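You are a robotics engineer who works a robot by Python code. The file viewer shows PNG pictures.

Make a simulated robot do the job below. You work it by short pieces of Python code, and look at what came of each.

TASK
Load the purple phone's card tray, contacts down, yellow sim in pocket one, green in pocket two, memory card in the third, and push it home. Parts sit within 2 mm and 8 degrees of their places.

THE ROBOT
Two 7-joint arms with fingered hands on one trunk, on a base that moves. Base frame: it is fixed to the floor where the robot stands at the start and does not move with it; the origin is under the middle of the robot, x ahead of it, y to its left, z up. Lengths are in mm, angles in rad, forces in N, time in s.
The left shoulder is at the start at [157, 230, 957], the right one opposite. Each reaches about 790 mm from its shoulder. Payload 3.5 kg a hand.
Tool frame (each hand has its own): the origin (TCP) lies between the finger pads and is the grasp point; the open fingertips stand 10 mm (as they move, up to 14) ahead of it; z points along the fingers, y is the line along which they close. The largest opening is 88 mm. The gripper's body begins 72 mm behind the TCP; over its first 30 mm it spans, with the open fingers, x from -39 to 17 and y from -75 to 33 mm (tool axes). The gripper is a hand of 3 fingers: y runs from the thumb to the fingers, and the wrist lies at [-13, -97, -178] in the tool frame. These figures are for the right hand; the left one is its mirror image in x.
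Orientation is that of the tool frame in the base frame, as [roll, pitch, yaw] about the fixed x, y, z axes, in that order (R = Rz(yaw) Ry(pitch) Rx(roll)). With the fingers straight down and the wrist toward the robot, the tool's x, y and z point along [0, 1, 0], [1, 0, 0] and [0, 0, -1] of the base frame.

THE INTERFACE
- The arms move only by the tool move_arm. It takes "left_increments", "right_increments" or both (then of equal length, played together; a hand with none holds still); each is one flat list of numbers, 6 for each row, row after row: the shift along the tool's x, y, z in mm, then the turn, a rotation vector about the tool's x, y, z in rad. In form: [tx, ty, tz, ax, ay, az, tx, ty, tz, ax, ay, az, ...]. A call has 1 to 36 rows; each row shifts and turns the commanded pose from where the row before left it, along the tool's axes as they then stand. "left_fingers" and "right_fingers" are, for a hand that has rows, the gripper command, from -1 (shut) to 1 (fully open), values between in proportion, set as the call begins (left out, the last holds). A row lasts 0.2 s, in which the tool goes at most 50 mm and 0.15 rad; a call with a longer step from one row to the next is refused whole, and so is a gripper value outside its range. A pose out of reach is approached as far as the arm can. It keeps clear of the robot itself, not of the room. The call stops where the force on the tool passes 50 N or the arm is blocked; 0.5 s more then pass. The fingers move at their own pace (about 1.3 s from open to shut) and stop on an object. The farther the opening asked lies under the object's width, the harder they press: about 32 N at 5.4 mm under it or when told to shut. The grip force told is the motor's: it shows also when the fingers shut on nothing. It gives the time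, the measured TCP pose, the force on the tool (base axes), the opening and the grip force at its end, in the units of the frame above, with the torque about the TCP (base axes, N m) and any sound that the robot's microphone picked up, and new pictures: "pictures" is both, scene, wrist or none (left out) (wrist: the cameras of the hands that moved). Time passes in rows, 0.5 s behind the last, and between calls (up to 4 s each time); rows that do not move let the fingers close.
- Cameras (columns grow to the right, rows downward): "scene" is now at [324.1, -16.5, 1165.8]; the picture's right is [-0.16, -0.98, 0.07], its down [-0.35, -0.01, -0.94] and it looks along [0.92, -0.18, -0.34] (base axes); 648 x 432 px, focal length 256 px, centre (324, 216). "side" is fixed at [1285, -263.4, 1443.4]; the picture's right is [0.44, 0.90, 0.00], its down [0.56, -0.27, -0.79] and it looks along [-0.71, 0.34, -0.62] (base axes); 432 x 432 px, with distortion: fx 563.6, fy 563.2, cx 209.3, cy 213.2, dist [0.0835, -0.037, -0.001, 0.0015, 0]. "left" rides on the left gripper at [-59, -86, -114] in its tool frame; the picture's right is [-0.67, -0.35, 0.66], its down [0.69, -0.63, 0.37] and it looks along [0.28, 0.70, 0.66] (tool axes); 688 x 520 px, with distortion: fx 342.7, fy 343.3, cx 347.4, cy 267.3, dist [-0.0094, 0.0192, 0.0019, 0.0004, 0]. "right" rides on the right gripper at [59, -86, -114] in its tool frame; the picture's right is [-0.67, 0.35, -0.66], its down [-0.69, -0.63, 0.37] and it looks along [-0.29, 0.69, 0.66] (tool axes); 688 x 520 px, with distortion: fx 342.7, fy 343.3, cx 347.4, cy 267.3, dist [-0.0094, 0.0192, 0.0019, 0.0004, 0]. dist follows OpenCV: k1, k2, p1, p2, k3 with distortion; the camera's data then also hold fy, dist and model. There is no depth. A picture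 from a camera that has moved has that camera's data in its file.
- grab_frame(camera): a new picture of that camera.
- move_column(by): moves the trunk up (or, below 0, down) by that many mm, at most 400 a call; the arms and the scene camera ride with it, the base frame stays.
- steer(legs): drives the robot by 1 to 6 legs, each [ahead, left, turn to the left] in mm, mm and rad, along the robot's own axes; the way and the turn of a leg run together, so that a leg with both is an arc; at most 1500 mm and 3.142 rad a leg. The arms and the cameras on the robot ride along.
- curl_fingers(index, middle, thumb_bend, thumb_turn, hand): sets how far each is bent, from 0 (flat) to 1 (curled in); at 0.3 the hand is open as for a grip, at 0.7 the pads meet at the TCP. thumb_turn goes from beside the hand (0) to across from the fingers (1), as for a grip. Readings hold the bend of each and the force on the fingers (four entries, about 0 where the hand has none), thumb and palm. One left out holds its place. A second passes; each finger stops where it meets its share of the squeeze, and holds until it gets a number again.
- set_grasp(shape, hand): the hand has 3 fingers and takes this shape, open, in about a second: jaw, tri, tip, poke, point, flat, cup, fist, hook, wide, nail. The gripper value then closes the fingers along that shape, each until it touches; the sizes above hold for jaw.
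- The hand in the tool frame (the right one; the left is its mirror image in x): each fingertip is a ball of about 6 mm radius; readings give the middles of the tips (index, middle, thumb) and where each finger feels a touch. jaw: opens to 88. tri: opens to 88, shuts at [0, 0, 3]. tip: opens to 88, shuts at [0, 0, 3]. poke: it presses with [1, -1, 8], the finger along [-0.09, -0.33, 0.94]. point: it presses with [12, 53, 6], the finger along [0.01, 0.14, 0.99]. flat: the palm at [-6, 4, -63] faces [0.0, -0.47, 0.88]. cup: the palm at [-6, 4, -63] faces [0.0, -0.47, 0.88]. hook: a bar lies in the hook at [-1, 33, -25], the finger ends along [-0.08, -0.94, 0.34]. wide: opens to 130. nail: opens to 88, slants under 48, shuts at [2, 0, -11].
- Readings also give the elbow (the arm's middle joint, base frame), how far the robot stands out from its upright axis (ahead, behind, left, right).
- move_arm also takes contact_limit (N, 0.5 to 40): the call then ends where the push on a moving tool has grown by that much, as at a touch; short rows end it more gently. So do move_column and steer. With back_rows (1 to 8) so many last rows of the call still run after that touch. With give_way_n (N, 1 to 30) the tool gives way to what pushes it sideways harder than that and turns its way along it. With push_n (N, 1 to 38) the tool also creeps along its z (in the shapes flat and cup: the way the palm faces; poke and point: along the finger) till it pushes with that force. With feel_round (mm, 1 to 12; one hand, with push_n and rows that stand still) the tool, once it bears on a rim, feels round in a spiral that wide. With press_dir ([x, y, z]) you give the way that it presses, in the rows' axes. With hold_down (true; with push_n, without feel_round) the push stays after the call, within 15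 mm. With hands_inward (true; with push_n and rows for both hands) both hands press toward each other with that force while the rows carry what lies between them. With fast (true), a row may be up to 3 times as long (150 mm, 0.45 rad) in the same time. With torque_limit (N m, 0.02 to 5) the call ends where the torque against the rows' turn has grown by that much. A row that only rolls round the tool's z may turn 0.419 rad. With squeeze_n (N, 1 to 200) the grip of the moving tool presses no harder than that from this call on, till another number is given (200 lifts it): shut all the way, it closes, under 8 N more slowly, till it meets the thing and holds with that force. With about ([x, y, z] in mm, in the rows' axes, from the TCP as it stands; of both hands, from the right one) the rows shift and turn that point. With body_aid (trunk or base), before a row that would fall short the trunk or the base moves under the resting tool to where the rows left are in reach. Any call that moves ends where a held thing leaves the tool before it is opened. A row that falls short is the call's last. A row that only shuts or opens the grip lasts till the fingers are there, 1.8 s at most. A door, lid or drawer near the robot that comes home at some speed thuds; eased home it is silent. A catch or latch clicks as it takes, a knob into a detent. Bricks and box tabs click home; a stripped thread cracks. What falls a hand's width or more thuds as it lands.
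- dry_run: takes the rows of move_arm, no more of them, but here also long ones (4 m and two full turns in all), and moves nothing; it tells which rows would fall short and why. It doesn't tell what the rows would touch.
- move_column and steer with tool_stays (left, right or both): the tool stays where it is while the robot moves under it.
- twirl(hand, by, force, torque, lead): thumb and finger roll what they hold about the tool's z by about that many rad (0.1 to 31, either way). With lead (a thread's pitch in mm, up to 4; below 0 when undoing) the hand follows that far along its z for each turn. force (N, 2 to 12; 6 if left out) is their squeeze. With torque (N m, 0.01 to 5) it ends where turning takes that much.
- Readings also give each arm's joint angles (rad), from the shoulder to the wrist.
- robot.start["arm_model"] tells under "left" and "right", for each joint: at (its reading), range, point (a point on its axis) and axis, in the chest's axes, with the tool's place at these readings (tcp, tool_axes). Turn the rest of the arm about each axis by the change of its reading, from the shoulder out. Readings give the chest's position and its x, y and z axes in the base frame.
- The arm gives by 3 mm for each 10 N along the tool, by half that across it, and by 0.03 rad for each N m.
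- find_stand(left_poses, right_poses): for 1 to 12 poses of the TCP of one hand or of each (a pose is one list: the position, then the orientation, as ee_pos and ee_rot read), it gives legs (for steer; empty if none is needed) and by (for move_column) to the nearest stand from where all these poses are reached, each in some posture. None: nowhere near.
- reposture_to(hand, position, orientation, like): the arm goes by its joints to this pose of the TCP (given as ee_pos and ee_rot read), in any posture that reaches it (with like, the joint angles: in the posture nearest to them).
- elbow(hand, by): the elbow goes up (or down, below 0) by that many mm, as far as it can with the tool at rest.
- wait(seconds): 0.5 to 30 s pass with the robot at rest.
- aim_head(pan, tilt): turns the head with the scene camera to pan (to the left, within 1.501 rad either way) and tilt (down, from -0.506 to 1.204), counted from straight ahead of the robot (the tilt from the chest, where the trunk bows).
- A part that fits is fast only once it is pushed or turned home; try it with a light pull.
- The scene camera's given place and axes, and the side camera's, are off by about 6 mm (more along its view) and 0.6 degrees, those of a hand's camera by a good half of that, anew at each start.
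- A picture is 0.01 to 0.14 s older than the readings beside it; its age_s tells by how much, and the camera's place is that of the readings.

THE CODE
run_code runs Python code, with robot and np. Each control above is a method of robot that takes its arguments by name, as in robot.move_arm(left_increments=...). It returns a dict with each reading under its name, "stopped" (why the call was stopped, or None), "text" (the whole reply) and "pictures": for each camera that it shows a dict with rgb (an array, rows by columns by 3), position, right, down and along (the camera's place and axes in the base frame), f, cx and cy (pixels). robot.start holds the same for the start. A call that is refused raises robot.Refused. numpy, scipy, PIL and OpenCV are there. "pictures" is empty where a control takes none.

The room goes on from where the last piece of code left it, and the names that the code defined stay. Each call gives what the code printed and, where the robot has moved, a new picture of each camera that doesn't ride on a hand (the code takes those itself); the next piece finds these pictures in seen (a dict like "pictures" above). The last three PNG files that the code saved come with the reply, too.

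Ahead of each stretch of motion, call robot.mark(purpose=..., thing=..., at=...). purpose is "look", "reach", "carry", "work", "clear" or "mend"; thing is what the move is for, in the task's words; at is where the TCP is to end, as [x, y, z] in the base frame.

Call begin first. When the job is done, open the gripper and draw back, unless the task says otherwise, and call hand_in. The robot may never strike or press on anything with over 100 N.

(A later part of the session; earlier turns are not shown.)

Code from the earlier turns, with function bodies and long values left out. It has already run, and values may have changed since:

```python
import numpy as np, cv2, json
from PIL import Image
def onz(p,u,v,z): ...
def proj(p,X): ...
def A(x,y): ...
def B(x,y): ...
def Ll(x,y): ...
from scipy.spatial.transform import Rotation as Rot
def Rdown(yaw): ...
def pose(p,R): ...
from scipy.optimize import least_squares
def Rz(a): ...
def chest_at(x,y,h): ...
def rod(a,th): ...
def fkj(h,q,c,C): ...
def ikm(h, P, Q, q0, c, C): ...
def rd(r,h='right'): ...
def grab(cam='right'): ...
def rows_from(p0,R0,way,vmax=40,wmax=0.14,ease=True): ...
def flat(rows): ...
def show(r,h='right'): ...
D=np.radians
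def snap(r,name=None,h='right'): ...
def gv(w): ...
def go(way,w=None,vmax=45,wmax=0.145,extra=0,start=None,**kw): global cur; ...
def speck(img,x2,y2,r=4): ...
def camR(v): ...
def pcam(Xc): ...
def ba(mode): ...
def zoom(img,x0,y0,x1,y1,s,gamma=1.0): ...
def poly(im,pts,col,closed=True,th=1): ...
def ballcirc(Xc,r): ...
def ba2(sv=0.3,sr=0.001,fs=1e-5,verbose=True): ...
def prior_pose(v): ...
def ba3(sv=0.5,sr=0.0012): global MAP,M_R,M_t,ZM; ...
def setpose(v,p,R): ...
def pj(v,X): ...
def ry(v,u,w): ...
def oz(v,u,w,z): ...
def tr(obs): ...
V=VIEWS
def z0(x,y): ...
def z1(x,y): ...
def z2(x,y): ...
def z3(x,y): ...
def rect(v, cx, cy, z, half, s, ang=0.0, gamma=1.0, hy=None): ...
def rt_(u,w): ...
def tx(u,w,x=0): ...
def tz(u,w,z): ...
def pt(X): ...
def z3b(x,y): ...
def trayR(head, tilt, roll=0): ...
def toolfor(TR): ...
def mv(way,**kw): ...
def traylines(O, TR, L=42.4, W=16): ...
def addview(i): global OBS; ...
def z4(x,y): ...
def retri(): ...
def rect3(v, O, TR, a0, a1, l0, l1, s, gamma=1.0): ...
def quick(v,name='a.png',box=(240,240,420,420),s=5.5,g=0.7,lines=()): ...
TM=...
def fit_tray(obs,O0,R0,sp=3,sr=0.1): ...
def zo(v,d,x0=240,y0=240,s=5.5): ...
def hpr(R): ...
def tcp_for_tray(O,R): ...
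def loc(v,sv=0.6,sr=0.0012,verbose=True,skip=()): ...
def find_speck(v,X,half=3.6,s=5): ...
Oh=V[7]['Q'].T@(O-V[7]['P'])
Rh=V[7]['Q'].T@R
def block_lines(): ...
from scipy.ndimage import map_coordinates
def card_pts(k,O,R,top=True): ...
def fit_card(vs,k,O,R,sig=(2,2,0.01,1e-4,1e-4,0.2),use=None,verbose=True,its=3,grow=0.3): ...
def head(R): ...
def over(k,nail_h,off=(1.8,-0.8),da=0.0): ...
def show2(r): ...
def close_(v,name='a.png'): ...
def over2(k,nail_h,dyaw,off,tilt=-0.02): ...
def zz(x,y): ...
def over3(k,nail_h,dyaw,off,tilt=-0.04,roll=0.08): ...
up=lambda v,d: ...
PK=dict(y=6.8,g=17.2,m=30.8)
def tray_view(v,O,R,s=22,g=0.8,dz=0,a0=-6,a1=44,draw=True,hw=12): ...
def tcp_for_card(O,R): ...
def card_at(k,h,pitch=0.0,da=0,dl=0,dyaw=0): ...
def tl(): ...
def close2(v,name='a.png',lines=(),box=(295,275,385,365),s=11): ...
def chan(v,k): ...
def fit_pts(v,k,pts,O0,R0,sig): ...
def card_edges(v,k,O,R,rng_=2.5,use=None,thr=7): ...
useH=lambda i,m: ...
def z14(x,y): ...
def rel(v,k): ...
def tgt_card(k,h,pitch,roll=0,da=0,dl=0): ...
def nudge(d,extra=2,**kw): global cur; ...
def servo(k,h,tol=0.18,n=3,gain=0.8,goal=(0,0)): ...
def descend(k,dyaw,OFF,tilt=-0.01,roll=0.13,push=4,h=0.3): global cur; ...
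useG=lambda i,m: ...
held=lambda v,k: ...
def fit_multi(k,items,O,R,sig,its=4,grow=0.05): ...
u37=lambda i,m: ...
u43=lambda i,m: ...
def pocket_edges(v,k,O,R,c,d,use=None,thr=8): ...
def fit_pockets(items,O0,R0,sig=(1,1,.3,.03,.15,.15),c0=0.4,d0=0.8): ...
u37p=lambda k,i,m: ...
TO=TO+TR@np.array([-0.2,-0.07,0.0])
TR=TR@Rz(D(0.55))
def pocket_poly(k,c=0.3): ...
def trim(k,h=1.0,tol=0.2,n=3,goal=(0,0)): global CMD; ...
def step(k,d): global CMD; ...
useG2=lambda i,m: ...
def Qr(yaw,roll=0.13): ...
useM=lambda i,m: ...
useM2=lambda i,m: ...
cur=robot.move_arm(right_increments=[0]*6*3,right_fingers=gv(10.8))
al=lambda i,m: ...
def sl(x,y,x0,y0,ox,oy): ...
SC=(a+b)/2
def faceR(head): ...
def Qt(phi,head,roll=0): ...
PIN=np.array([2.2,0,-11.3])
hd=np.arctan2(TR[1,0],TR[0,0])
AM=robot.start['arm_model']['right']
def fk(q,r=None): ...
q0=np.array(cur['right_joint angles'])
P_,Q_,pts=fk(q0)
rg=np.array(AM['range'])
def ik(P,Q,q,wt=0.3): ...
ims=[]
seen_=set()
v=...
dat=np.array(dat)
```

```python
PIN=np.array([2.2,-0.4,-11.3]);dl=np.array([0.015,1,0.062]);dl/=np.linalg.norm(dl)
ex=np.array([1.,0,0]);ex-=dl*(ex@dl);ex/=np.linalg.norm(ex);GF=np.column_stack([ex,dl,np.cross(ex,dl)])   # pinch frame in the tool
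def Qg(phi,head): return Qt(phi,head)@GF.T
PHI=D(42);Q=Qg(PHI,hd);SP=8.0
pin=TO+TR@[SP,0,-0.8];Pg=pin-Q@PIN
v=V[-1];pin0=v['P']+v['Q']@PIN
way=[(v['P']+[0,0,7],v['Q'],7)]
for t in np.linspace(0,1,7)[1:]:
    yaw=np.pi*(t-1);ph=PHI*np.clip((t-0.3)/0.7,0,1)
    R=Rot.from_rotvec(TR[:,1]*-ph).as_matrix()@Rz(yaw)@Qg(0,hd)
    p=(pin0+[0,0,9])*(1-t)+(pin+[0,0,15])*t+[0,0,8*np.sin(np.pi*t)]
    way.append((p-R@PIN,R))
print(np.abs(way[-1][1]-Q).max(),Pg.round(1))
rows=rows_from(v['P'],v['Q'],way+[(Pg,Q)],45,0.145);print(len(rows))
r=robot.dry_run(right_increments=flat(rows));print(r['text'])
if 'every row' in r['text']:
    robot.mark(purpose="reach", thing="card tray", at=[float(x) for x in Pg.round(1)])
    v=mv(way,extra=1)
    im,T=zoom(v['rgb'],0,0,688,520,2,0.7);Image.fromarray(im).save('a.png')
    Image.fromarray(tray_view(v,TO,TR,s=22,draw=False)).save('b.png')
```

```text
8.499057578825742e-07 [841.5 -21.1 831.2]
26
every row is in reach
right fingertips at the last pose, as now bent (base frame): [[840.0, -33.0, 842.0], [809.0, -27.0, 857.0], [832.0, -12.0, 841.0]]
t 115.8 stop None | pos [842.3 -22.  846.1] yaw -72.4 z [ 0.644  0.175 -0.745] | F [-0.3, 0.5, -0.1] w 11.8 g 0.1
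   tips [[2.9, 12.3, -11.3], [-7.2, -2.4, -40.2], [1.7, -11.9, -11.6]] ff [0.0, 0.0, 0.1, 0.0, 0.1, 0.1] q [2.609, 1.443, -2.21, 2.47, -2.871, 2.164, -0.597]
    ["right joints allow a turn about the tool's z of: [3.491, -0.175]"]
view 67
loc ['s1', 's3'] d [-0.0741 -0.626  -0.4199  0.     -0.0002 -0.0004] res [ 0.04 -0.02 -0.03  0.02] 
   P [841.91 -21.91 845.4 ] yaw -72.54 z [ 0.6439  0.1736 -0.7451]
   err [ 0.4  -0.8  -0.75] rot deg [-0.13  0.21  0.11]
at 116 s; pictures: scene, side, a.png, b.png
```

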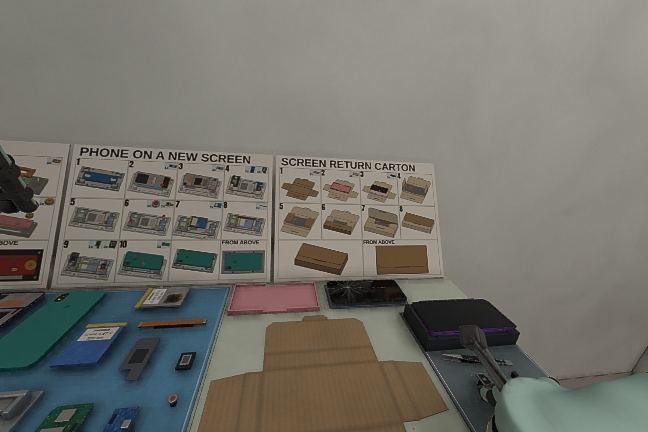

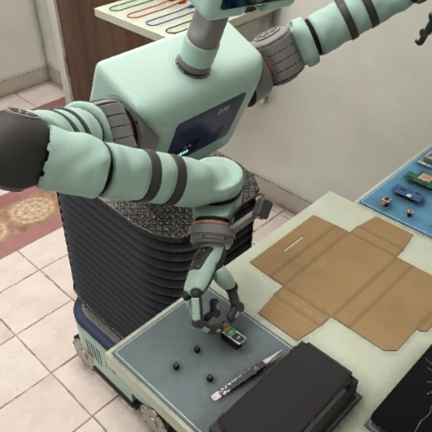

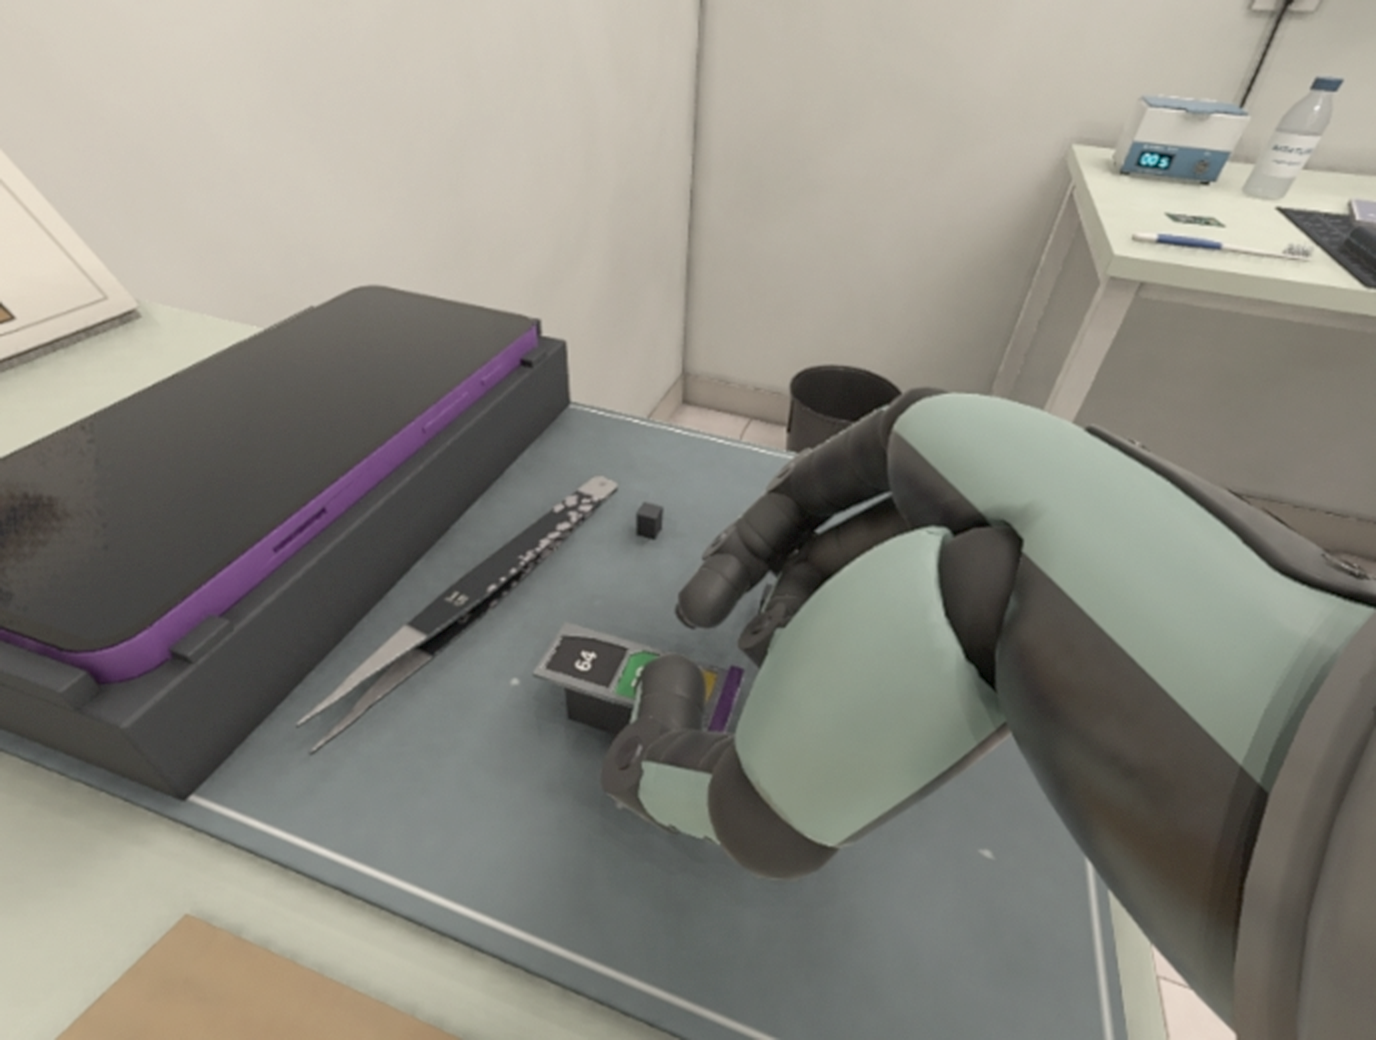

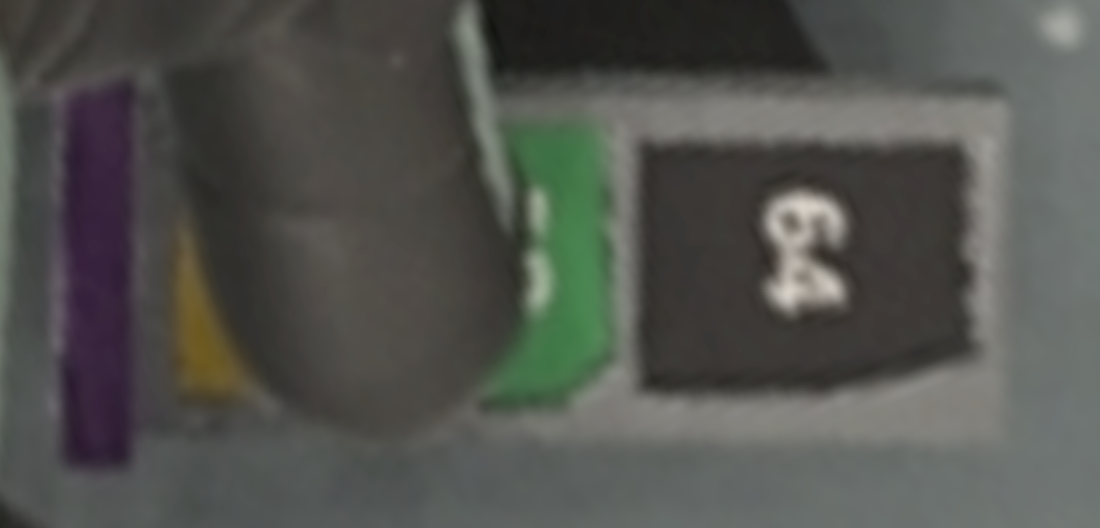

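```python
def vis_use(v,k,hid):
    # use only edge points whose pixel is outside the hidden polygons
    def u(i,m):
        p=pj(v,TO+TR@(np.array([PK[k],0,0])+m))[0]
        return all(cv2.pointPolygonTest(np.array(h,np.float32),(float(p[0]),float(p[1])),True)<-2.5 for h in hid)
    return u
th66=[[(285+x/9,265+y/9) for x,y in [(325,660),(345,600),(400,555),(480,540),(550,560),(600,620),(620,720),(600,900),(320,900)]]]
th67=[[(318,350),(321,335),(328,328),(340,327),(349,333),(353,345),(352,370),(316,370)]]
um66=vis_use(V[66],'m',th66);um67=vis_use(V[67],'m',th67)
Om,Rm=fit_multi('m',[(V[66],um66),(V[67],um67)],TO+TR@[PK['m'],0,0],TR,[1,1,1,.1,.1,.05])
Og_,Rg2=fit_multi('g',[(V[66],al),(V[67],vis_use(V[67],'g',th67))],TO+TR@[PK['g'],0,0],TR,[1,1,1,.1,.1,.05])
close2(V[67],'a.png',tl()+[TO+np.array([(0,7.9,0),(40,7.9,0),(40,-7.9,0),(0,-7.9,0)])@TR.T],box=(255,295,335,365),s=12)
close2(V[67],'b.png',(),box=(255,295,335,365),s=12)
ims=[]
for i in (67,3,7,66):
    im,T=rect3(V[i],SC,faceR(D(19.5)),-35,35,-9,7,16,0.6)
    cv2.putText(im,f'{i}',(5,20),cv2.FONT_HERSHEY_SIMPLEX,0.6,(255,255,0),1)
    ims.append(im)
Image.fromarray(np.vstack(ims)).save('c.png')
```

```text
m vs pocket [-0.19 -0.24  0.31] hpr [ 0.18 -0.21  0.47] n [72, 129] rms 0.19
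g vs pocket [0.02 0.03 0.1 ] hpr [1.39 0.41 0.13] n [101, 46] rms 0.12
at 116 s; pictures: a.png, b.png, c.png
```

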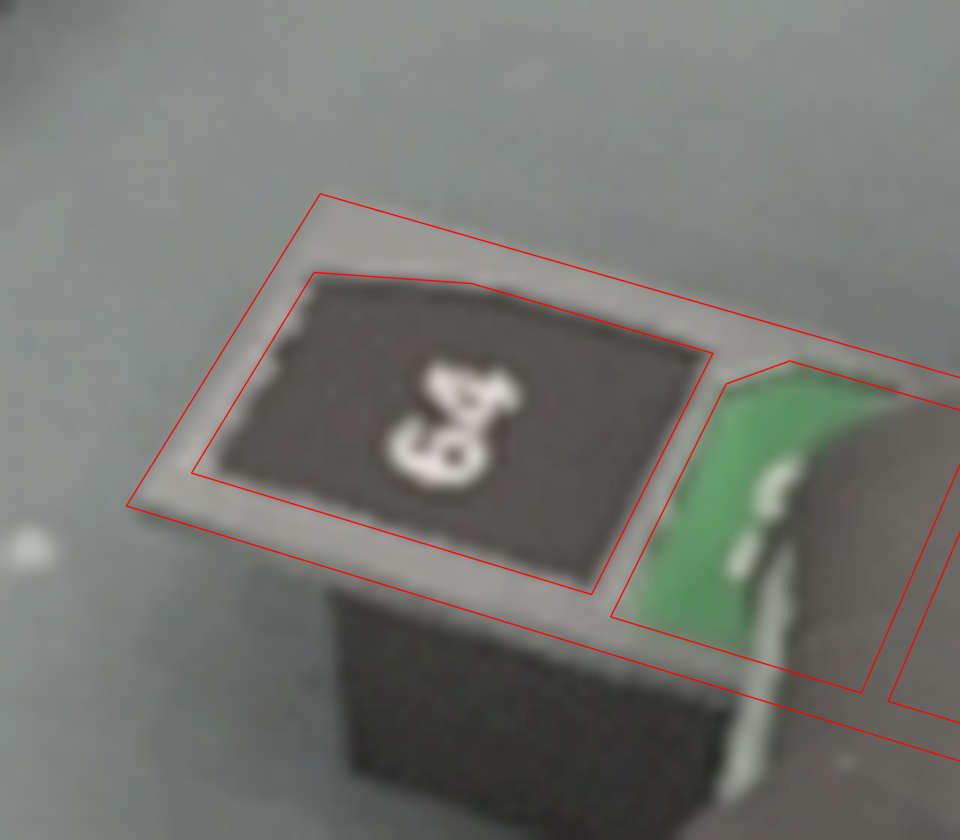

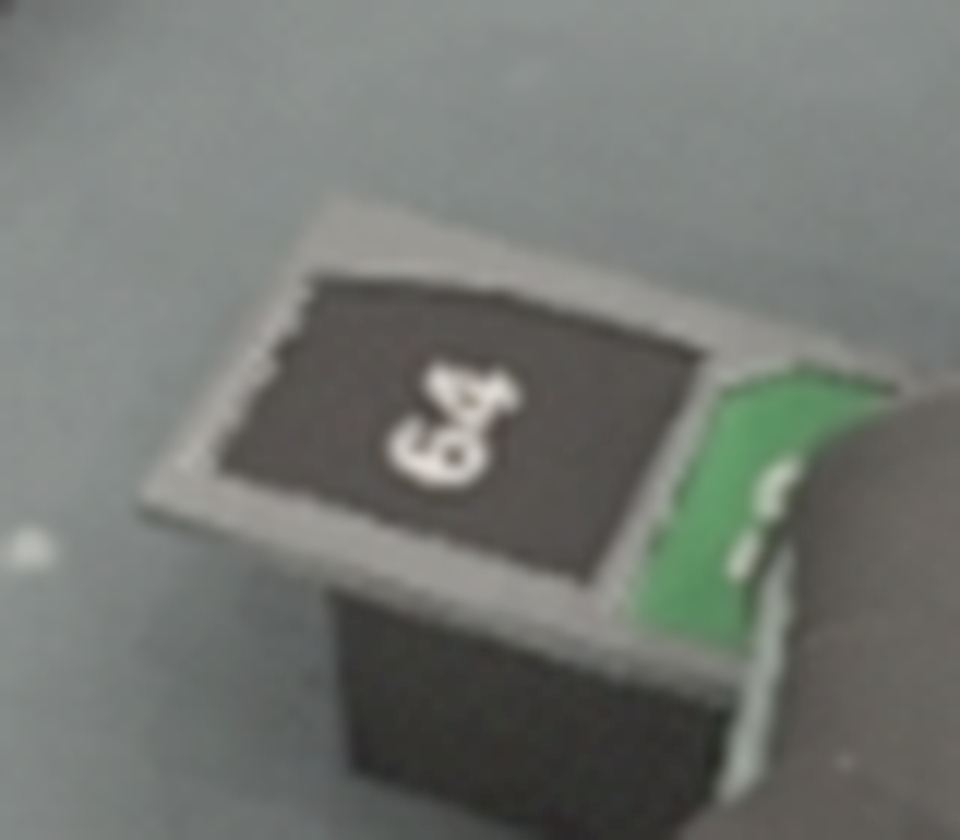

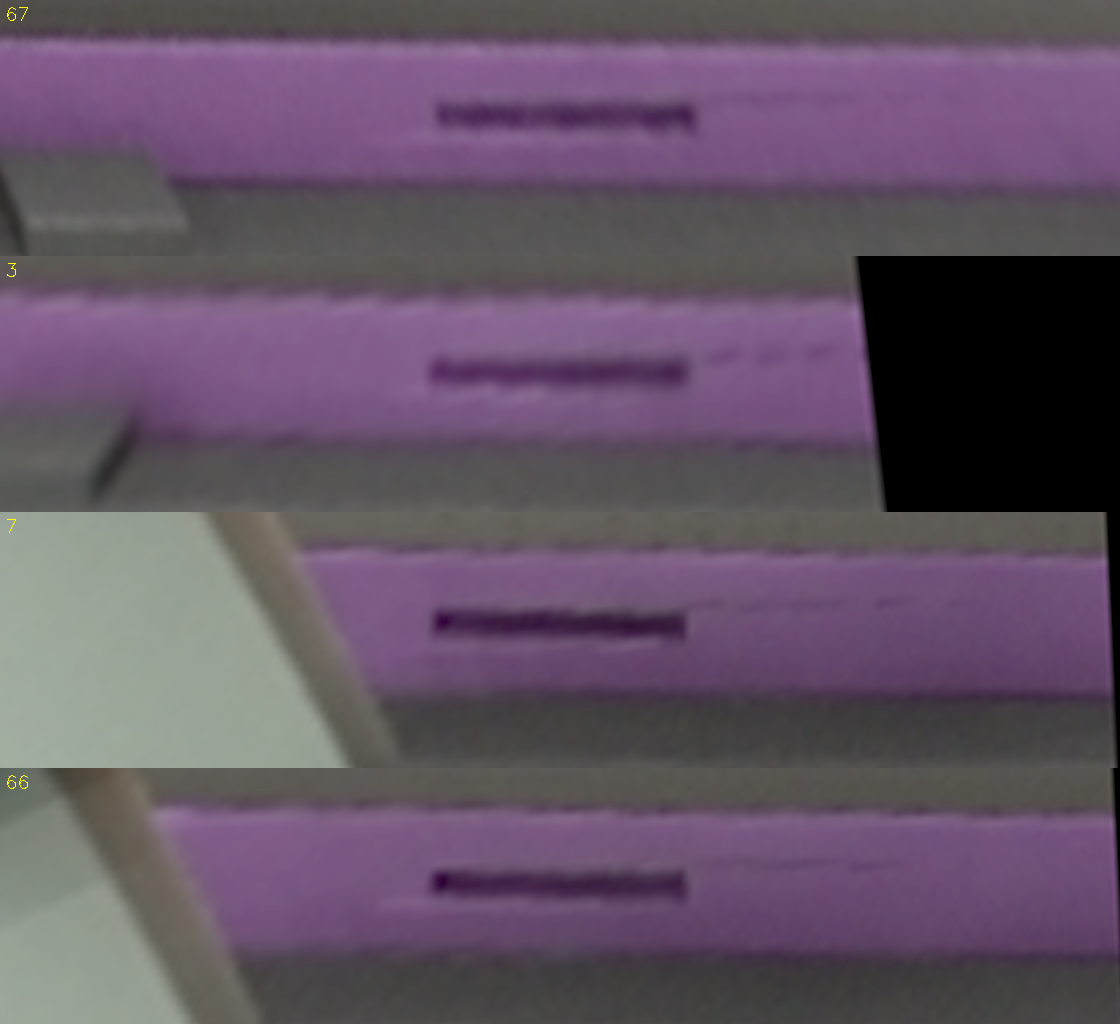

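```python
def purple(im): im=im.astype(float);return (im[...,0]+im[...,2])/2-im[...,1]
def phone_obs(v,SC,head,lr=(-30,110)):
    FR=faceR(head);s=8;out={}
    im,_=rect3(v,SC,FR,lr[0],lr[1],-8,8,s);pu=purple(im);ys=8-(np.arange(im.shape[0])+.5)/s
    top=[]
    for x in range(0,im.shape[1]-16,16):
        xr=lr[0]+(x+8)/s
        uv=pj(v,SC+FR[:,0]*xr+np.array([[0,0,8],[0,0,-8.]]))
        if uv.min()<4 or uv[:,0].max()>683 or uv[:,1].max()>515: continue
        if ((SC+FR[:,0]*xr-v['c'])@v['C'])[2]<0.62*np.linalg.norm(SC+FR[:,0]*xr-v['c']): continue
        c=pu[:,x:x+16].mean(1);hi=np.median(c[(ys<3.2)&(ys>1.8)]);lo=np.median(c[ys>6.8])
        if hi<20 or abs(lo)>8 or np.median(c[(ys<-1.8)&(ys>-2.6)])<15: continue
        m=(ys>2.5)&(ys<7);e=2.5+((c[m]-lo)/(hi-lo)).clip(-.2,1.2).sum()/s
        top.append(pj(v,SC+FR[:,0]*xr+[0,0,e])[0])
    out['top']=np.array(top)
    s=16;im,_=rect3(v,SC,FR,-12,12,-3,3,s);g=im.astype(float).mean(2);ys=3-(np.arange(g.shape[0])+.5)/s;xs=-12+(np.arange(g.shape[1])+.5)/s
    bg=np.median(g[np.abs(ys)>1.9]);dk=bg-g
    pr=dk[:,np.abs(xs)<6.5].mean(1);w=np.clip(pr-0.3*pr.max(),0,None);zc=(w*ys).sum()/w.sum()
    pl=dk[np.abs(ys-zc)<0.6].mean(0)
    def cross(sg):
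        ref=pl[(xs*sg>5.5)&(xs*sg<7.2)].mean();o=pl[(xs*sg>10)].mean();m=(xs*sg>7)&(xs*sg<10);return sg*(7+((pl[m]-o)/(ref-o)).clip(-.2,1).sum()/s)
    xl,xr=cross(-1),cross(1)
    out['L']=pj(v,SC+FR[:,0]*xl+[0,0,zc])[0];out['R']=pj(v,SC+FR[:,0]*xr+[0,0,zc])[0];out['m']=(round(xl,2),round(xr,2),round(zc,2),round((pr>0.5*pr.max()).sum()/s,2))
    return out
PH=D(19.5)
for it in range(2):
    ob={i:phone_obs(V[i],SC,PH) for i in (67,3,7,66,49,43,0,1,2,37)}
    us=(67,3,7,66,49,43)
    a,ra=tr([(V[i],*ob[i]['L']) for i in us]);b,rb=tr([(V[i],*ob[i]['R']) for i in us]);print(a,ra,b,rb,np.linalg.norm(a-b))
    SC=(a+b)/2
    def f(x):
        n=np.array([np.cos(x[0]),np.sin(x[0]),0]);l=np.array([-n[1],n[0],0]);p=SC+n*x[1]+[0,0,x[2]];res=[]
        for i,o in ob.items():
            for u in o['top']:
                r=ry(V[i],*u);m=np.cross(r,l);m/=np.linalg.norm(m);res.append((p-V[i]['c'])@m)
        return np.array(res)/0.15
    s=least_squares(f,[PH,0,4.5],loss='soft_l1',x_scale=[.01,1,1]);PH=s.x[0]
    print('SC',SC,'head',np.degrees(PH),s.x[1:],'rms',np.sqrt(np.mean(s.fun**2))*.15,{i:(len(o['top']),o['m']) for i,o in ob.items()})
k=0
for i,o in ob.items():
    print(i,(s.fun[k:k+len(o['top'])]*.15).round(1)[::3]);k+=len(o['top'])
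ims=[]
for i in (67,3,66):
    im,T=rect(V[i],SC[0],SC[1],SC[2]-4.3,36,14,PH,0.5,hy=12);ims.append(im)
Image.fromarray(np.vstack(ims)).save('a.png')
```

```text
code113:18: RuntimeWarning: invalid value encountered in scalar divide
  pr=dk[:,np.abs(xs)<6.5].mean(1);w=np.clip(pr-0.3*pr.max(),0,None);zc=(w*ys).sum()/w.sum()
code113:19: RuntimeWarning: Mean of empty slice.
  pl=dk[np.abs(ys-zc)<0.6].mean(0)
numpy/_core/_methods.py:136: RuntimeWarning: invalid value encountered in divide
  ret = um.true_divide(
[922.62  16.22 855.14] [0.05, 0.12, 0.09, 0.18, 0.16, 0.11] [927.74   0.86 855.4 ] [0.04, 0.19, 0.1, 0.15, 0.33, 0.18] 16.19294908285702
SC [925.18   8.54 855.27] head 18.981897083862926 [0.7149094  4.09426142] rms 0.1326234804102147 {67: (69, (np.float64(-7.79), np.float64(8.65), np.float64(-0.24), np.float64(1.62))), 3: (23, (np.float64(-8.06), np.float64(8.12), np.float64(-0.29), np.float64(1.69))), 7: (23, (np.float64(-8.11), np.float64(7.8), np.float64(-0.03), np.float64(1.56))), 66: (28, (np.float64(-8.08), np.float64(7.89), np.float64(-0.34), np.float64(1.62))), 49: (21, (np.float64(-8.24), np.float64(7.58), np.float64(-0.05), np.float64(1.5))), 43: (28, (np.float64(-8.2), np.float64(8.12), np.float64(-0.07), np.float64(1.5))), 0: (49, (np.float64(-8.55), np.float64(8.2), np.float64(-2.67), np.float64(0.69))), 1: (0, (np.float64(nan), np.float64(nan), np.float64(nan), np.float64(0.0))), 2: (0, (np.float64(nan), np.float64(nan), np.float64(nan), np.float64(0.0))), 37: (0, (np.float64(nan), np.float64(nan), np.float64(nan), np.float64(0.0)))}
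[922.59  16.19 855.23] [0.05, 0.13, 0.08, 0.18, 0.18, 0.1] [927.74   0.85 855.34] [0.05, 0.18, 0.11, 0.14, 0.31, 0.17] 16.181786057169333
SC [925.165   8.52  855.285] head 18.840051216093205 [0.45575969 4.33221374] rms 0.11346005226830293 {67: (69, (np.float64(-8.07), np.float64(8.18), np.float64(-0.07), np.float64(1.62))), 3: (23, (np.float64(-8.05), np.float64(8.17), np.float64(-0.16), np.float64(1.69))), 7: (23, (np.float64(-8.01), np.float64(7.98), np.float64(0.09), np.float64(1.56))), 66: (28, (np.float64(-7.96), np.float64(8.06), np.float64(-0.17), np.float64(1.56))), 49: (21, (np.float64(-8.05), np.float64(7.85), np.float64(0.24), np.float64(1.38))), 43: (28, (np.float64(-8.1), np.float64(8.25), np.float64(0.08), np.float64(1.44))), 0: (61, (np.float64(-7.62), np.float64(6.4), np.float64(-2.56), np.float64(0.94))), 1: (0, (np.float64(nan), np.float64(nan), np.float64(nan), np.float64(0.0))), 2: (0, (np.float64(nan), np.float64(nan), np.float64(nan), np.float64(0.0))), 37: (0, (np.float64(nan), np.float64(nan), np.float64(nan), np.float64(0.0)))}
67 [0.1 0.1 0.2 0.1 0.1 0.1 0.  0.1 0.1 0.1 0.1 0.1 0.  0.  0.1 0.  0.  0.  0.  0.1 0.1 0.  0.1]
3 [ 0.1  0.1  0.   0.1  0.1 -0.1  0.1  0.1]
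7 [-0.2 -0.1 -0.1 -0.3 -0.3 -0.2 -0.1 -0.2]
66 [ 0.1  0.1  0.  -0.   0.  -0.  -0.   0.   0.1  0. ]
49 [-0.1 -0.1 -0.  -0.1 -0.2 -0.3 -0.2]
43 [-0.  -0.1 -0.2 -0.1 -0.3 -0.1 -0.1 -0.1 -0.1 -0.1]
0 [ 0.1  0.1  0.  -0.   0.   0.1  0.1  0.   0.   0.1 -0.  -0.  -0.  -0.  -0.1 -0.1 -0.  -0.  -0.1 -0.1 -0. ]
1 []
2 []
37 []
at 116 s; pictures: a.png
```

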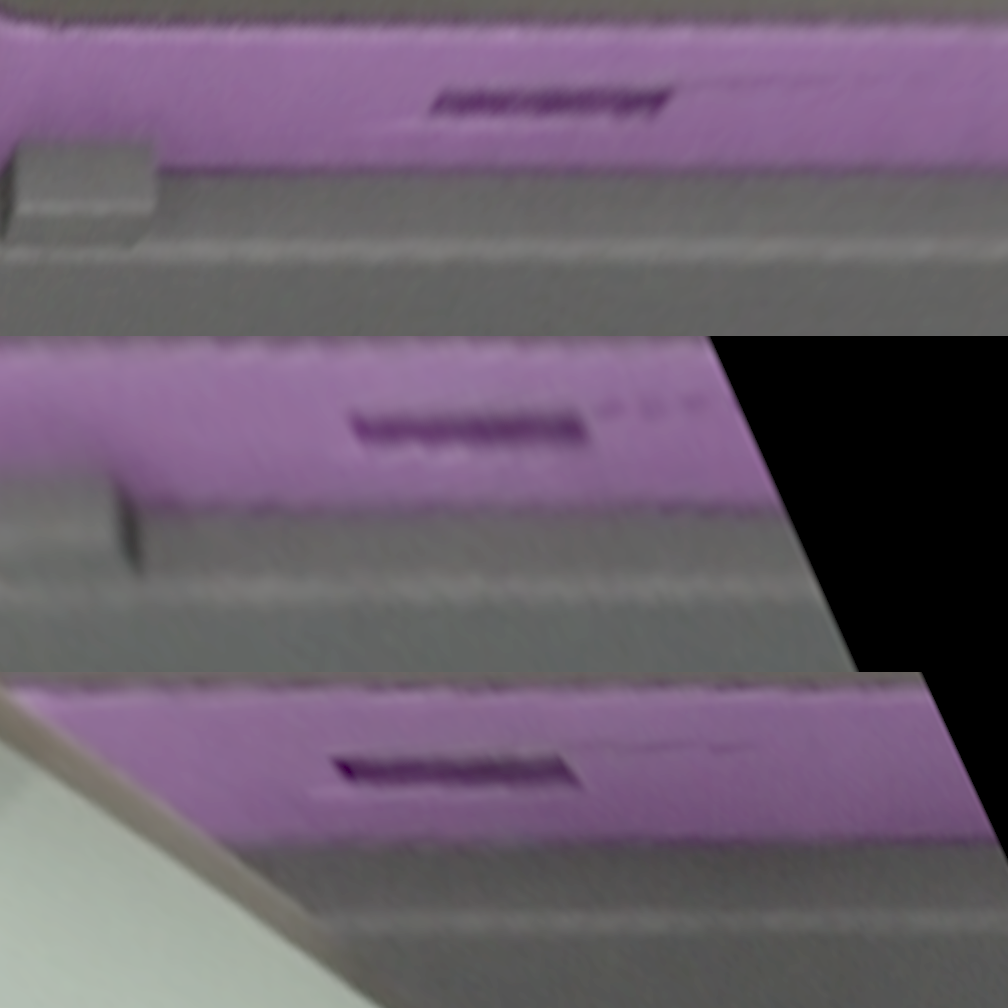

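```python
PH=D(18.9)
def pinrel(v):
    e=TR.T@(v['P']+v['Q']@PIN-TO)-[0,0,-0.8];print('pinch vs tray (s,left,up)',e.round(2),'line',(TR.T@v['Q']@dl).round(3));return e
v=mv([(Pg+[0,0,11],Q,3),(Pg+[0,0,0.3],Q,5)],w=23,extra=1)
pinrel(v)
close2(v,'a.png',tl()+[TO+np.array([(0,7.9,0),(40,7.9,0),(40,-7.9,0),(0,-7.9,0)])@TR.T],box=(250,260,390,380),s=8)
```

```text
t 117.3 stop None | pos [840.2 -20.3 832.5] yaw -72.5 z [ 0.65   0.172 -0.741] | F [0.0, 0.1, 0.0] w 21.8 g 0.0
   tips [[1.0, 17.4, -9.4], [-7.2, -2.4, -40.2], [1.8, -18.1, -10.8]] ff [0.0, 0.0, 0.0, 0.0, 0.0, 0.1] q [2.602, 1.398, -2.269, 2.47, -2.873, 2.117, -0.501]
    ["right joints allow a turn about the tool's z of: [3.491, -0.175]"]
view 68
loc ['s1', 's3'] d [ 1.6179 -0.4974 -0.1088  0.0002 -0.0007 -0.0009] res [ 0.04 -0.07 -0.05  0.04] 
   P [841.98 -20.84 832.56] yaw -72.59 z [ 0.6498  0.1725 -0.7403]
   err [0.47 0.26 1.11] rot deg [-0.18 -0.23  0.07]
pinch vs tray (s,left,up) [8.5  0.12 1.39] line [ 0.001 -1.     0.004]
at 117 s; pictures: scene, side, a.png
```

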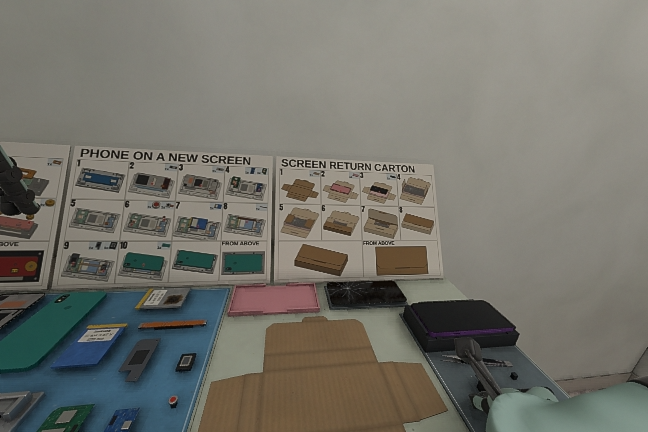

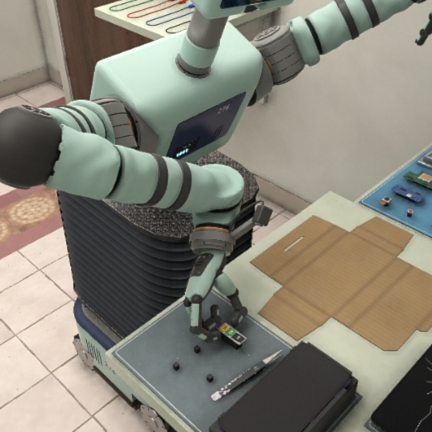

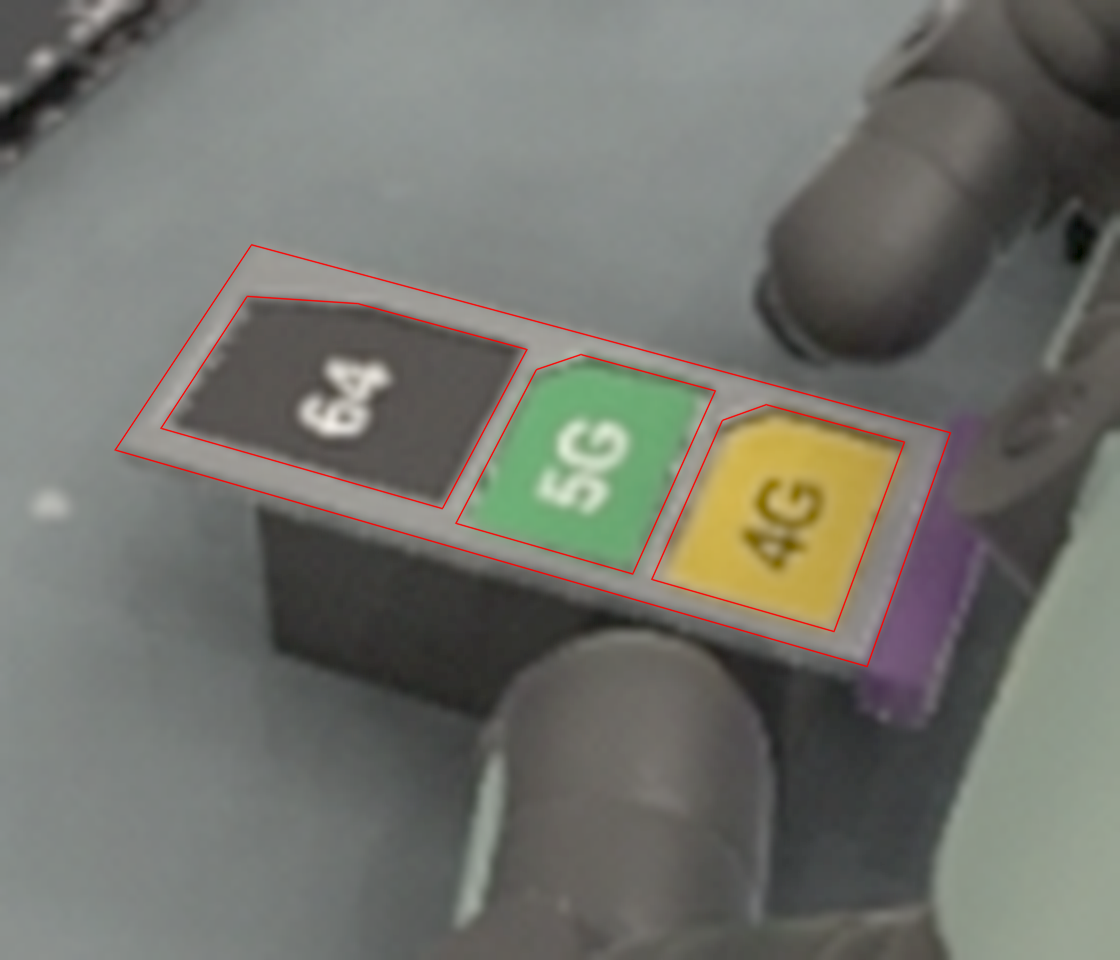

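```python
def nvec(): 
    n=np.array([np.cos(PH),np.sin(PH),0]);return n,np.array([-n[1],n[0],0])
# landmarks as seen from this side (view 67 is the reference)
o67=phone_obs(V[67],SC,PH)
def onface(v,u):
    n,l=nvec();r=ry(v,*u);return v['c']+r*((SC-v['c'])@n)/(r@n)
SL,SR=onface(V[67],o67['L']),onface(V[67],o67['R']);TOPZ=np.median([onface(V[67],u)[2] for u in o67['top']]);print(SL,SR,TOPZ,np.polyfit([(onface(V[67],u)-SC)@nvec()[1] for u in o67['top']],[onface(V[67],u)[2] for u in o67['top']],1))
def loc2(v,slot='LR',sv=0.7,sr=0.0012,verbose=True,lr=(-30,110),skip=None):
    loc(v,verbose=False);P1,Q1=v['P'],v['Q'];p0,R0=prior_pose(v);n,l=nvec();ob=v['ob']
    for it in range(2):
        o=phone_obs(v,SC,PH,lr)
        tops=[u for u in o['top'] if skip is None or not skip[0]<-(onface(v,u)-SC)@l<skip[1]]
        def f(d):
            setpose(v,p0+d[:3],Rot.from_rotvec(d[3:]).as_matrix()@R0)
            r=[(pj(v,X)[0]-uv)/0.12 for _,X,uv in ob]
            if 'L' in slot: r.append((pj(v,SL)[0]-o['L'])/0.2)
            if 'R' in slot: r.append((pj(v,SR)[0]-o['R'])/0.2)
            if tops: r.append(np.array([onface(v,u)[2]-TOPZ for u in tops])/0.3)
            return np.r_[np.concatenate(r),d/np.array([sv]*3+[sr]*3)]
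        s=least_squares(f,np.r_[v['P']-p0,0,0,0],x_scale=[1,1,1,.003,.003,.003],loss='soft_l1',f_scale=2);r=f(s.x)
    k=2*len(ob)+2*len(slot)
    if verbose: print('loc2',[x[0] for x in ob],'res',(r[:k]*0.15).round(2),'top n',len(tops),'rms',(np.sqrt(np.mean(r[k:-6]**2))*.3).round(2),'d',s.x.round(4),'P',v['P'].round(2),'vs loc',(v['P']-P1).round(2))
    return v
loc2(V[67]);loc2(V[68]);e=pinrel(V[68])
for i in (67,68):
    fit_multi('m',[(V[i],um67 if i==67 else al)],TO+TR@[PK['m'],0,0],TR,[1,1,0.01,.001,.001,.05])
fit_multi('y',[(V[68],al),(V[66],u43)],TO+TR@[PK['y'],0,0],TR,[1,1,1,.05,.05,.05])
fit_multi('g',[(V[68],al),(V[66],al)],TO+TR@[PK['g'],0,0],TR,[1,1,1,.05,.05,.05])
def nud2(d,extra=1,slot='LR',**kw):
    global cur
    v=V[-1];cur=robot.move_arm(right_increments=[float(x) for x in v['Q'].T@np.array(d)]+[0,0,0]+[0]*6*extra,**kw)
    v=snap(cur);loc2(v,slot);print('asked',np.round(d,2),'got',(v['P']-V[-2]['P']).round(2),'F',cur['right_wrist_force'],'ff',cur['right_finger forces'],cur['stopped']);return v
v=nud2(TR@np.array([-0.3,-e[1],-e[2]]));e=pinrel(v)
```

```text
[922.54452956  16.17376784 855.22291263] [927.80136701   0.81980209 855.22291263] 859.8529473496977 [  0.000245   859.86511423]
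loc2 ['s1', 's3'] res [ 0.04 -0.03 -0.02  0.02 -0.01 -0.   -0.01 -0.01] top n 69 rms 0.04 d [-0.0763 -0.631  -0.4301 -0.0001 -0.0004 -0.0004] P [841.91 -21.91 845.39] vs loc [-0.   -0.   -0.01]
loc2 ['s1', 's3'] res [-0.01  0.01 -0.03  0.01 -0.08  0.02  0.11 -0.12] top n 69 rms 0.04 d [ 1.6388 -0.5321 -0.1154  0.0011 -0.0003 -0.0015] P [842.   -20.88 832.56] vs loc [ 0.02 -0.03 -0.01]
pinch vs tray (s,left,up) [8.51 0.07 1.38] line [ 0.001 -1.     0.003]
m vs pocket [-0.05 -0.46 -0.  ] hpr [ 0.21 -0.01  0.  ] n [129] rms 0.16
m vs pocket [ 0.04 -0.53  0.  ] hpr [-0.15  0.01  0.03] n [129] rms 0.2
y vs pocket [-0.28  0.18  0.13] hpr [-0.44  0.06  0.54] n [101, 81] rms 0.1
g vs pocket [0.02 0.01 0.12] hpr [1.75 0.01 0.17] n [101, 101] rms 0.13
view 69
loc2 ['s1', 's3'] res [-0.07 -0.03  0.02 -0.   -0.21  0.14  0.25 -0.19] top n 69 rms 0.05 d [-0.2588  0.5598 -0.0896  0.0013  0.0008 -0.0012] P [841.11 -20.69 830.68] vs loc [ 0.02 -0.03 -0.04]
asked [-0.26 -0.17 -1.38] got [-0.89  0.19 -1.87] F [-0.3, 0.5, 0.1] ff [0.0, 0.0, 0.1, 0.1, 0.0, 0.0] None
pinch vs tray (s,left,up) [ 7.74  0.56 -0.5 ] line [ 0.001 -1.     0.003]
at 118 s; pictures: scene, side
```

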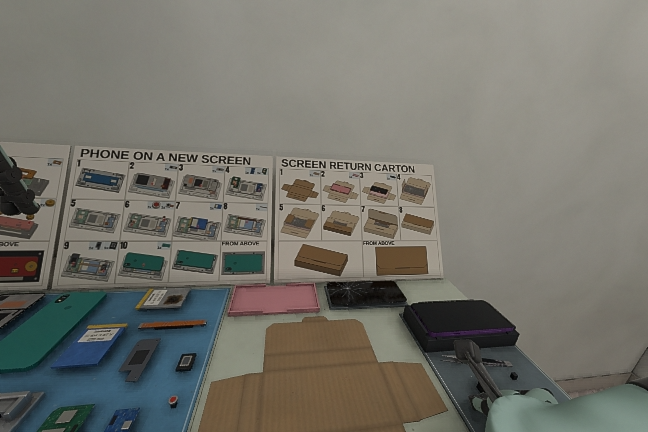

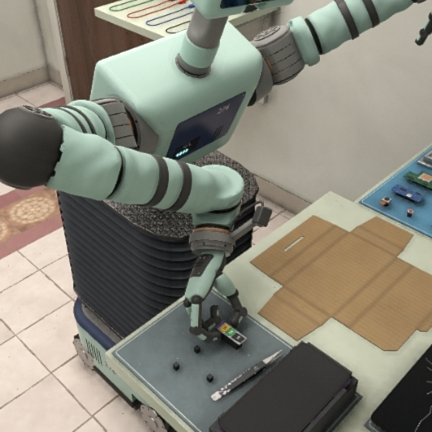

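```python
v=nud2(TR@np.array([0,-0.45,0.6]));e=pinrel(v)
VT=V[-1]
if abs(e[2])<0.55 and abs(e[1])<0.7:
    cur=robot.move_arm(right_increments=[0]*6*5,right_fingers=gv(8),squeeze_n=3.2);show2(cur)
    v=snap(cur);loc2(v)
close2(v,'a.png',tl()+[TO+np.array([(0,7.9,0),(40,7.9,0),(40,-7.9,0),(0,-7.9,0)])@TR.T],box=(250,260,390,380),s=8)
```

```text
view 70
loc2 ['s1', 's3'] res [-0.08 -0.    0.02 -0.01 -0.21  0.14  0.32 -0.23] top n 69 rms 0.05 d [-0.313   0.5105 -0.1865  0.0013  0.0007 -0.0011] P [840.91 -20.73 830.79] vs loc [ 0.02 -0.04 -0.04]
asked [ 0.16 -0.42  0.6 ] got [-0.2  -0.05  0.1 ] F [0.2, 0.6, -0.1] ff [0.0, 0.0, 0.1, 0.1, 0.0, 0.1] None
pinch vs tray (s,left,up) [ 7.53  0.59 -0.39] line [ 0.001 -1.     0.003]
t 119.8 stop None | pos [840.6 -20.7 831.4] yaw -72.5 z [ 0.65   0.172 -0.741] | F [0.2, 0.1, 0.3] w 13.3 g 3.2
   tips [[1.7, 10.7, -12.4], [-7.2, -3.0, -44.6], [1.9, -14.1, -11.9]] ff [1.8, 0.1, 0.1, 0.0, 1.8, 0.1] q [2.599, 1.398, -2.271, 2.473, -2.876, 2.117, -0.497]
    ["right joints allow a turn about the tool's z of: [3.491, -0.175]"]
   touch [[2.0, 6.9, -11.1], None, [1.2, -9.2, -12.1]] meanF [0.15, 0.11, 0.0] bend [0.73, 0.97, 0.5, 1.0]
view 71
loc2 ['s1', 's3'] res [ 0.11 -0.01 -0.05  0.01 -0.18  0.04  0.05 -0.12] top n 69 rms 0.08 d [ 0.7775 -0.7181 -0.3972  0.0016  0.     -0.0012] P [841.07 -21.37 831.48] vs loc [0.02 0.01 0.03]
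at 120 s; pictures: scene, side, a.png
```

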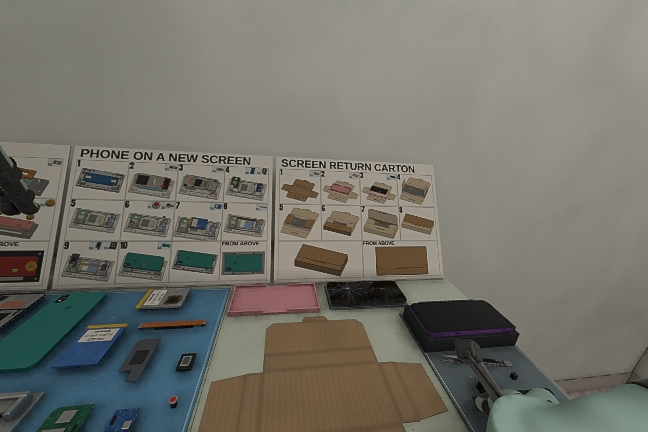

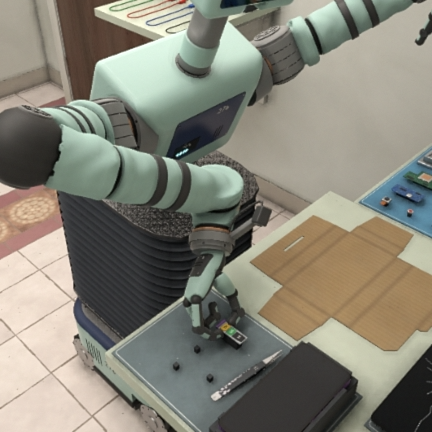

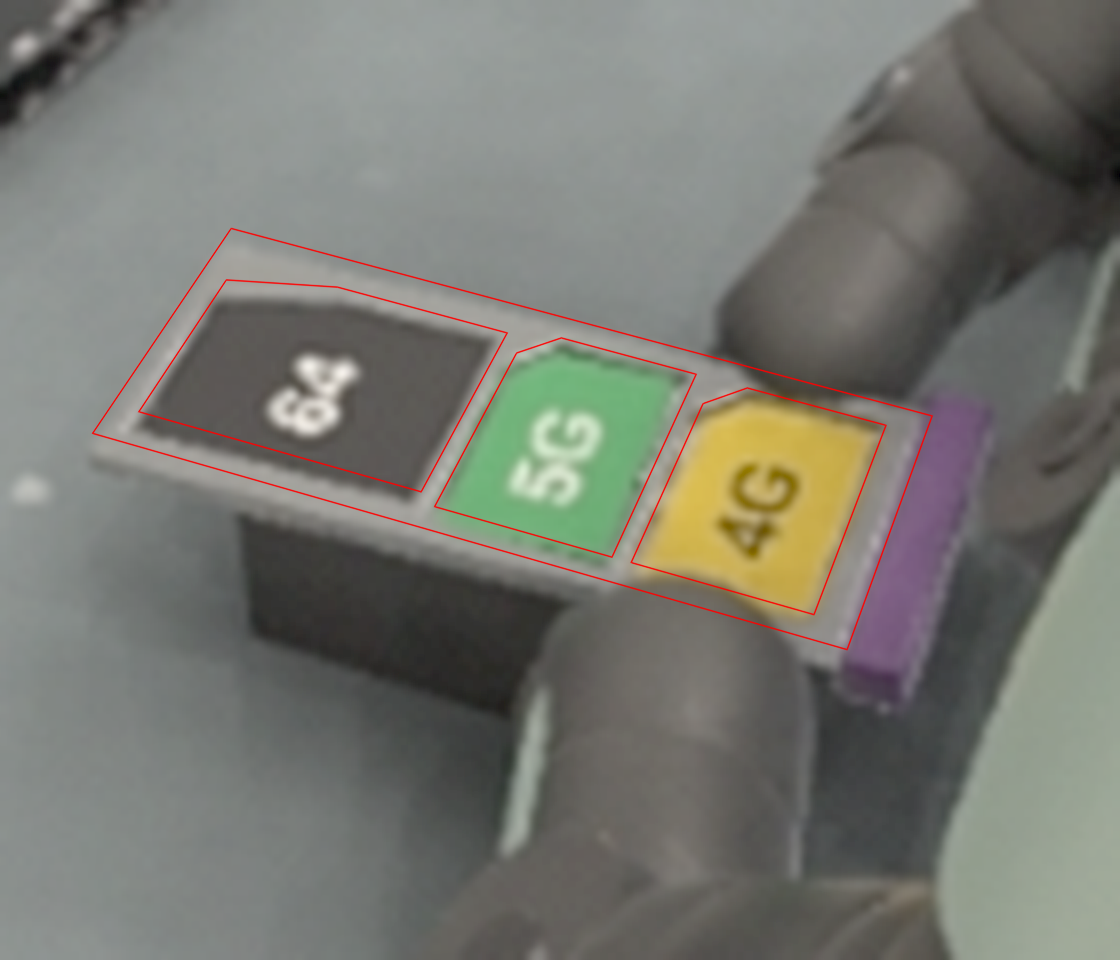

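```python
TO2=TO+[0,0,0.1]
SS=6;A0,A1,HW=-4,44,10
def trect(v,O,R):
    im,_=rect3(v,O,R,A0,A1,-HW,HW,SS);return im.astype(np.float32)
def hp(im):
    lg=np.log(im+12.)
    return cv2.GaussianBlur(lg,(0,0),1.2)-cv2.GaussianBlur(lg,(0,0),5)
TT=np.mean([trect(V[i],TO2,TR) for i in (68,69,70)],0);TH=hp(TT)
aa,ll=np.meshgrid(A0+(np.arange(TT.shape[1])+.5)/SS,HW-(np.arange(TT.shape[0])+.5)/SS)
MASK=(aa>1.0)&(aa<38.9)&(np.abs(ll)<6.6)&~((aa<15.5)&((ll>2.5)|(ll<-4.2)))
def track(v,O0,R0,smax=99,sig=(1,1,1,.05,.05,.05),ref=None,verbose=True,piv=8.0):
    mk=MASK&(aa<smax);c=np.array([piv,0,-0.8]);sig=np.array(sig)
    def pose_(x):
        R=R0@Rot.from_rotvec(x[3:]).as_matrix();return O0+R0@(c+x[:3])-R@c,R
    def warp(O,R):
        X=O+aa.reshape(-1,1)*R[:,0]+ll.reshape(-1,1)*R[:,1];uv=pj(v,X)
        return np.stack([map_coordinates(spl[k],[uv[:,1],uv[:,0]],order=3,prefilter=False).reshape(aa.shape) for k in range(3)],2).astype(np.float32).clip(0,255)
    from scipy.ndimage import spline_filter
    spl=[spline_filter(v['rgb'][...,k].astype(float)) for k in range(3)]
    T_=(TH if ref is None else ref)[mk].ravel()
    def f(x):
        h=hp(warp(*pose_(x)))[mk].ravel();g=(h@T_)/(T_@T_)
        return np.r_[(h/g-T_)/0.35,x/sig]
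    def jac(x):
        f0=f(x);st=np.array([.03,.03,.03,.002,.002,.002]);return np.column_stack([(f(x+np.eye(6)[k]*st[k])-f(x-np.eye(6)[k]*st[k]))/2/st[k] for k in range(6)])
    s=least_squares(f,np.zeros(6),jac=jac,x_scale=sig,max_nfev=15,xtol=1e-4)
    O,R=pose_(s.x)
    if verbose: print('track x',s.x[:3].round(2),np.degrees(s.x[3:]).round(2),'rms',(np.sqrt(np.mean(s.fun[:-6]**2))*.35).round(4),'sd',np.sqrt(np.diag(np.linalg.inv(s.jac.T@s.jac))).round(3))
    return O,R
for i in (68,69,70,71):
    O,R=track(V[i],TO2,TR)
v=V[71];O,R=track(v,TO2,TR,sig=(1,1,0.3,.03,.02,.05))
Oh,Rh=v['Q'].T@(O-v['P']),v['Q'].T@R;print(Oh,hpr(R),'pinch in tray',R.T@(v['P']+v['Q']@PIN-O))
Image.fromarray(np.vstack([TT,trect(v,O,R),TT*MASK[...,None]]).astype(np.uint8)).resize((288*4,360*4),Image.BICUBIC).save('a.png')
```

```text
track x [ 0.04 -0.05 -0.05] [ 0.01 -0.15  0.09] rms 0.0239 sd [0.035 0.111 0.137 0.002 0.003 0.002]
track x [-0.   -0.   -0.02] [-0.13  0.13 -0.09] rms 0.0178 sd [0.035 0.108 0.132 0.002 0.003 0.002]
track x [-0.04  0.06  0.08] [ 0.06 -0.02  0.02] rms 0.02 sd [0.037 0.11  0.134 0.002 0.003 0.002]
track x [0.03 0.87 0.66] [-1.01  1.38  0.82] rms 0.045 sd [0.035 0.104 0.128 0.002 0.003 0.002]
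track x [0.06 0.78 0.55] [-1.03  1.26  0.91] rms 0.0451 sd [0.032 0.096 0.118 0.002 0.002 0.002]
[ -2.39003826  -0.6962245  -17.26645062] [21.25 -1.26 -1.02] pinch in tray [ 7.39486806 -0.82854775 -1.17650677]
at 120 s; pictures: a.png
```

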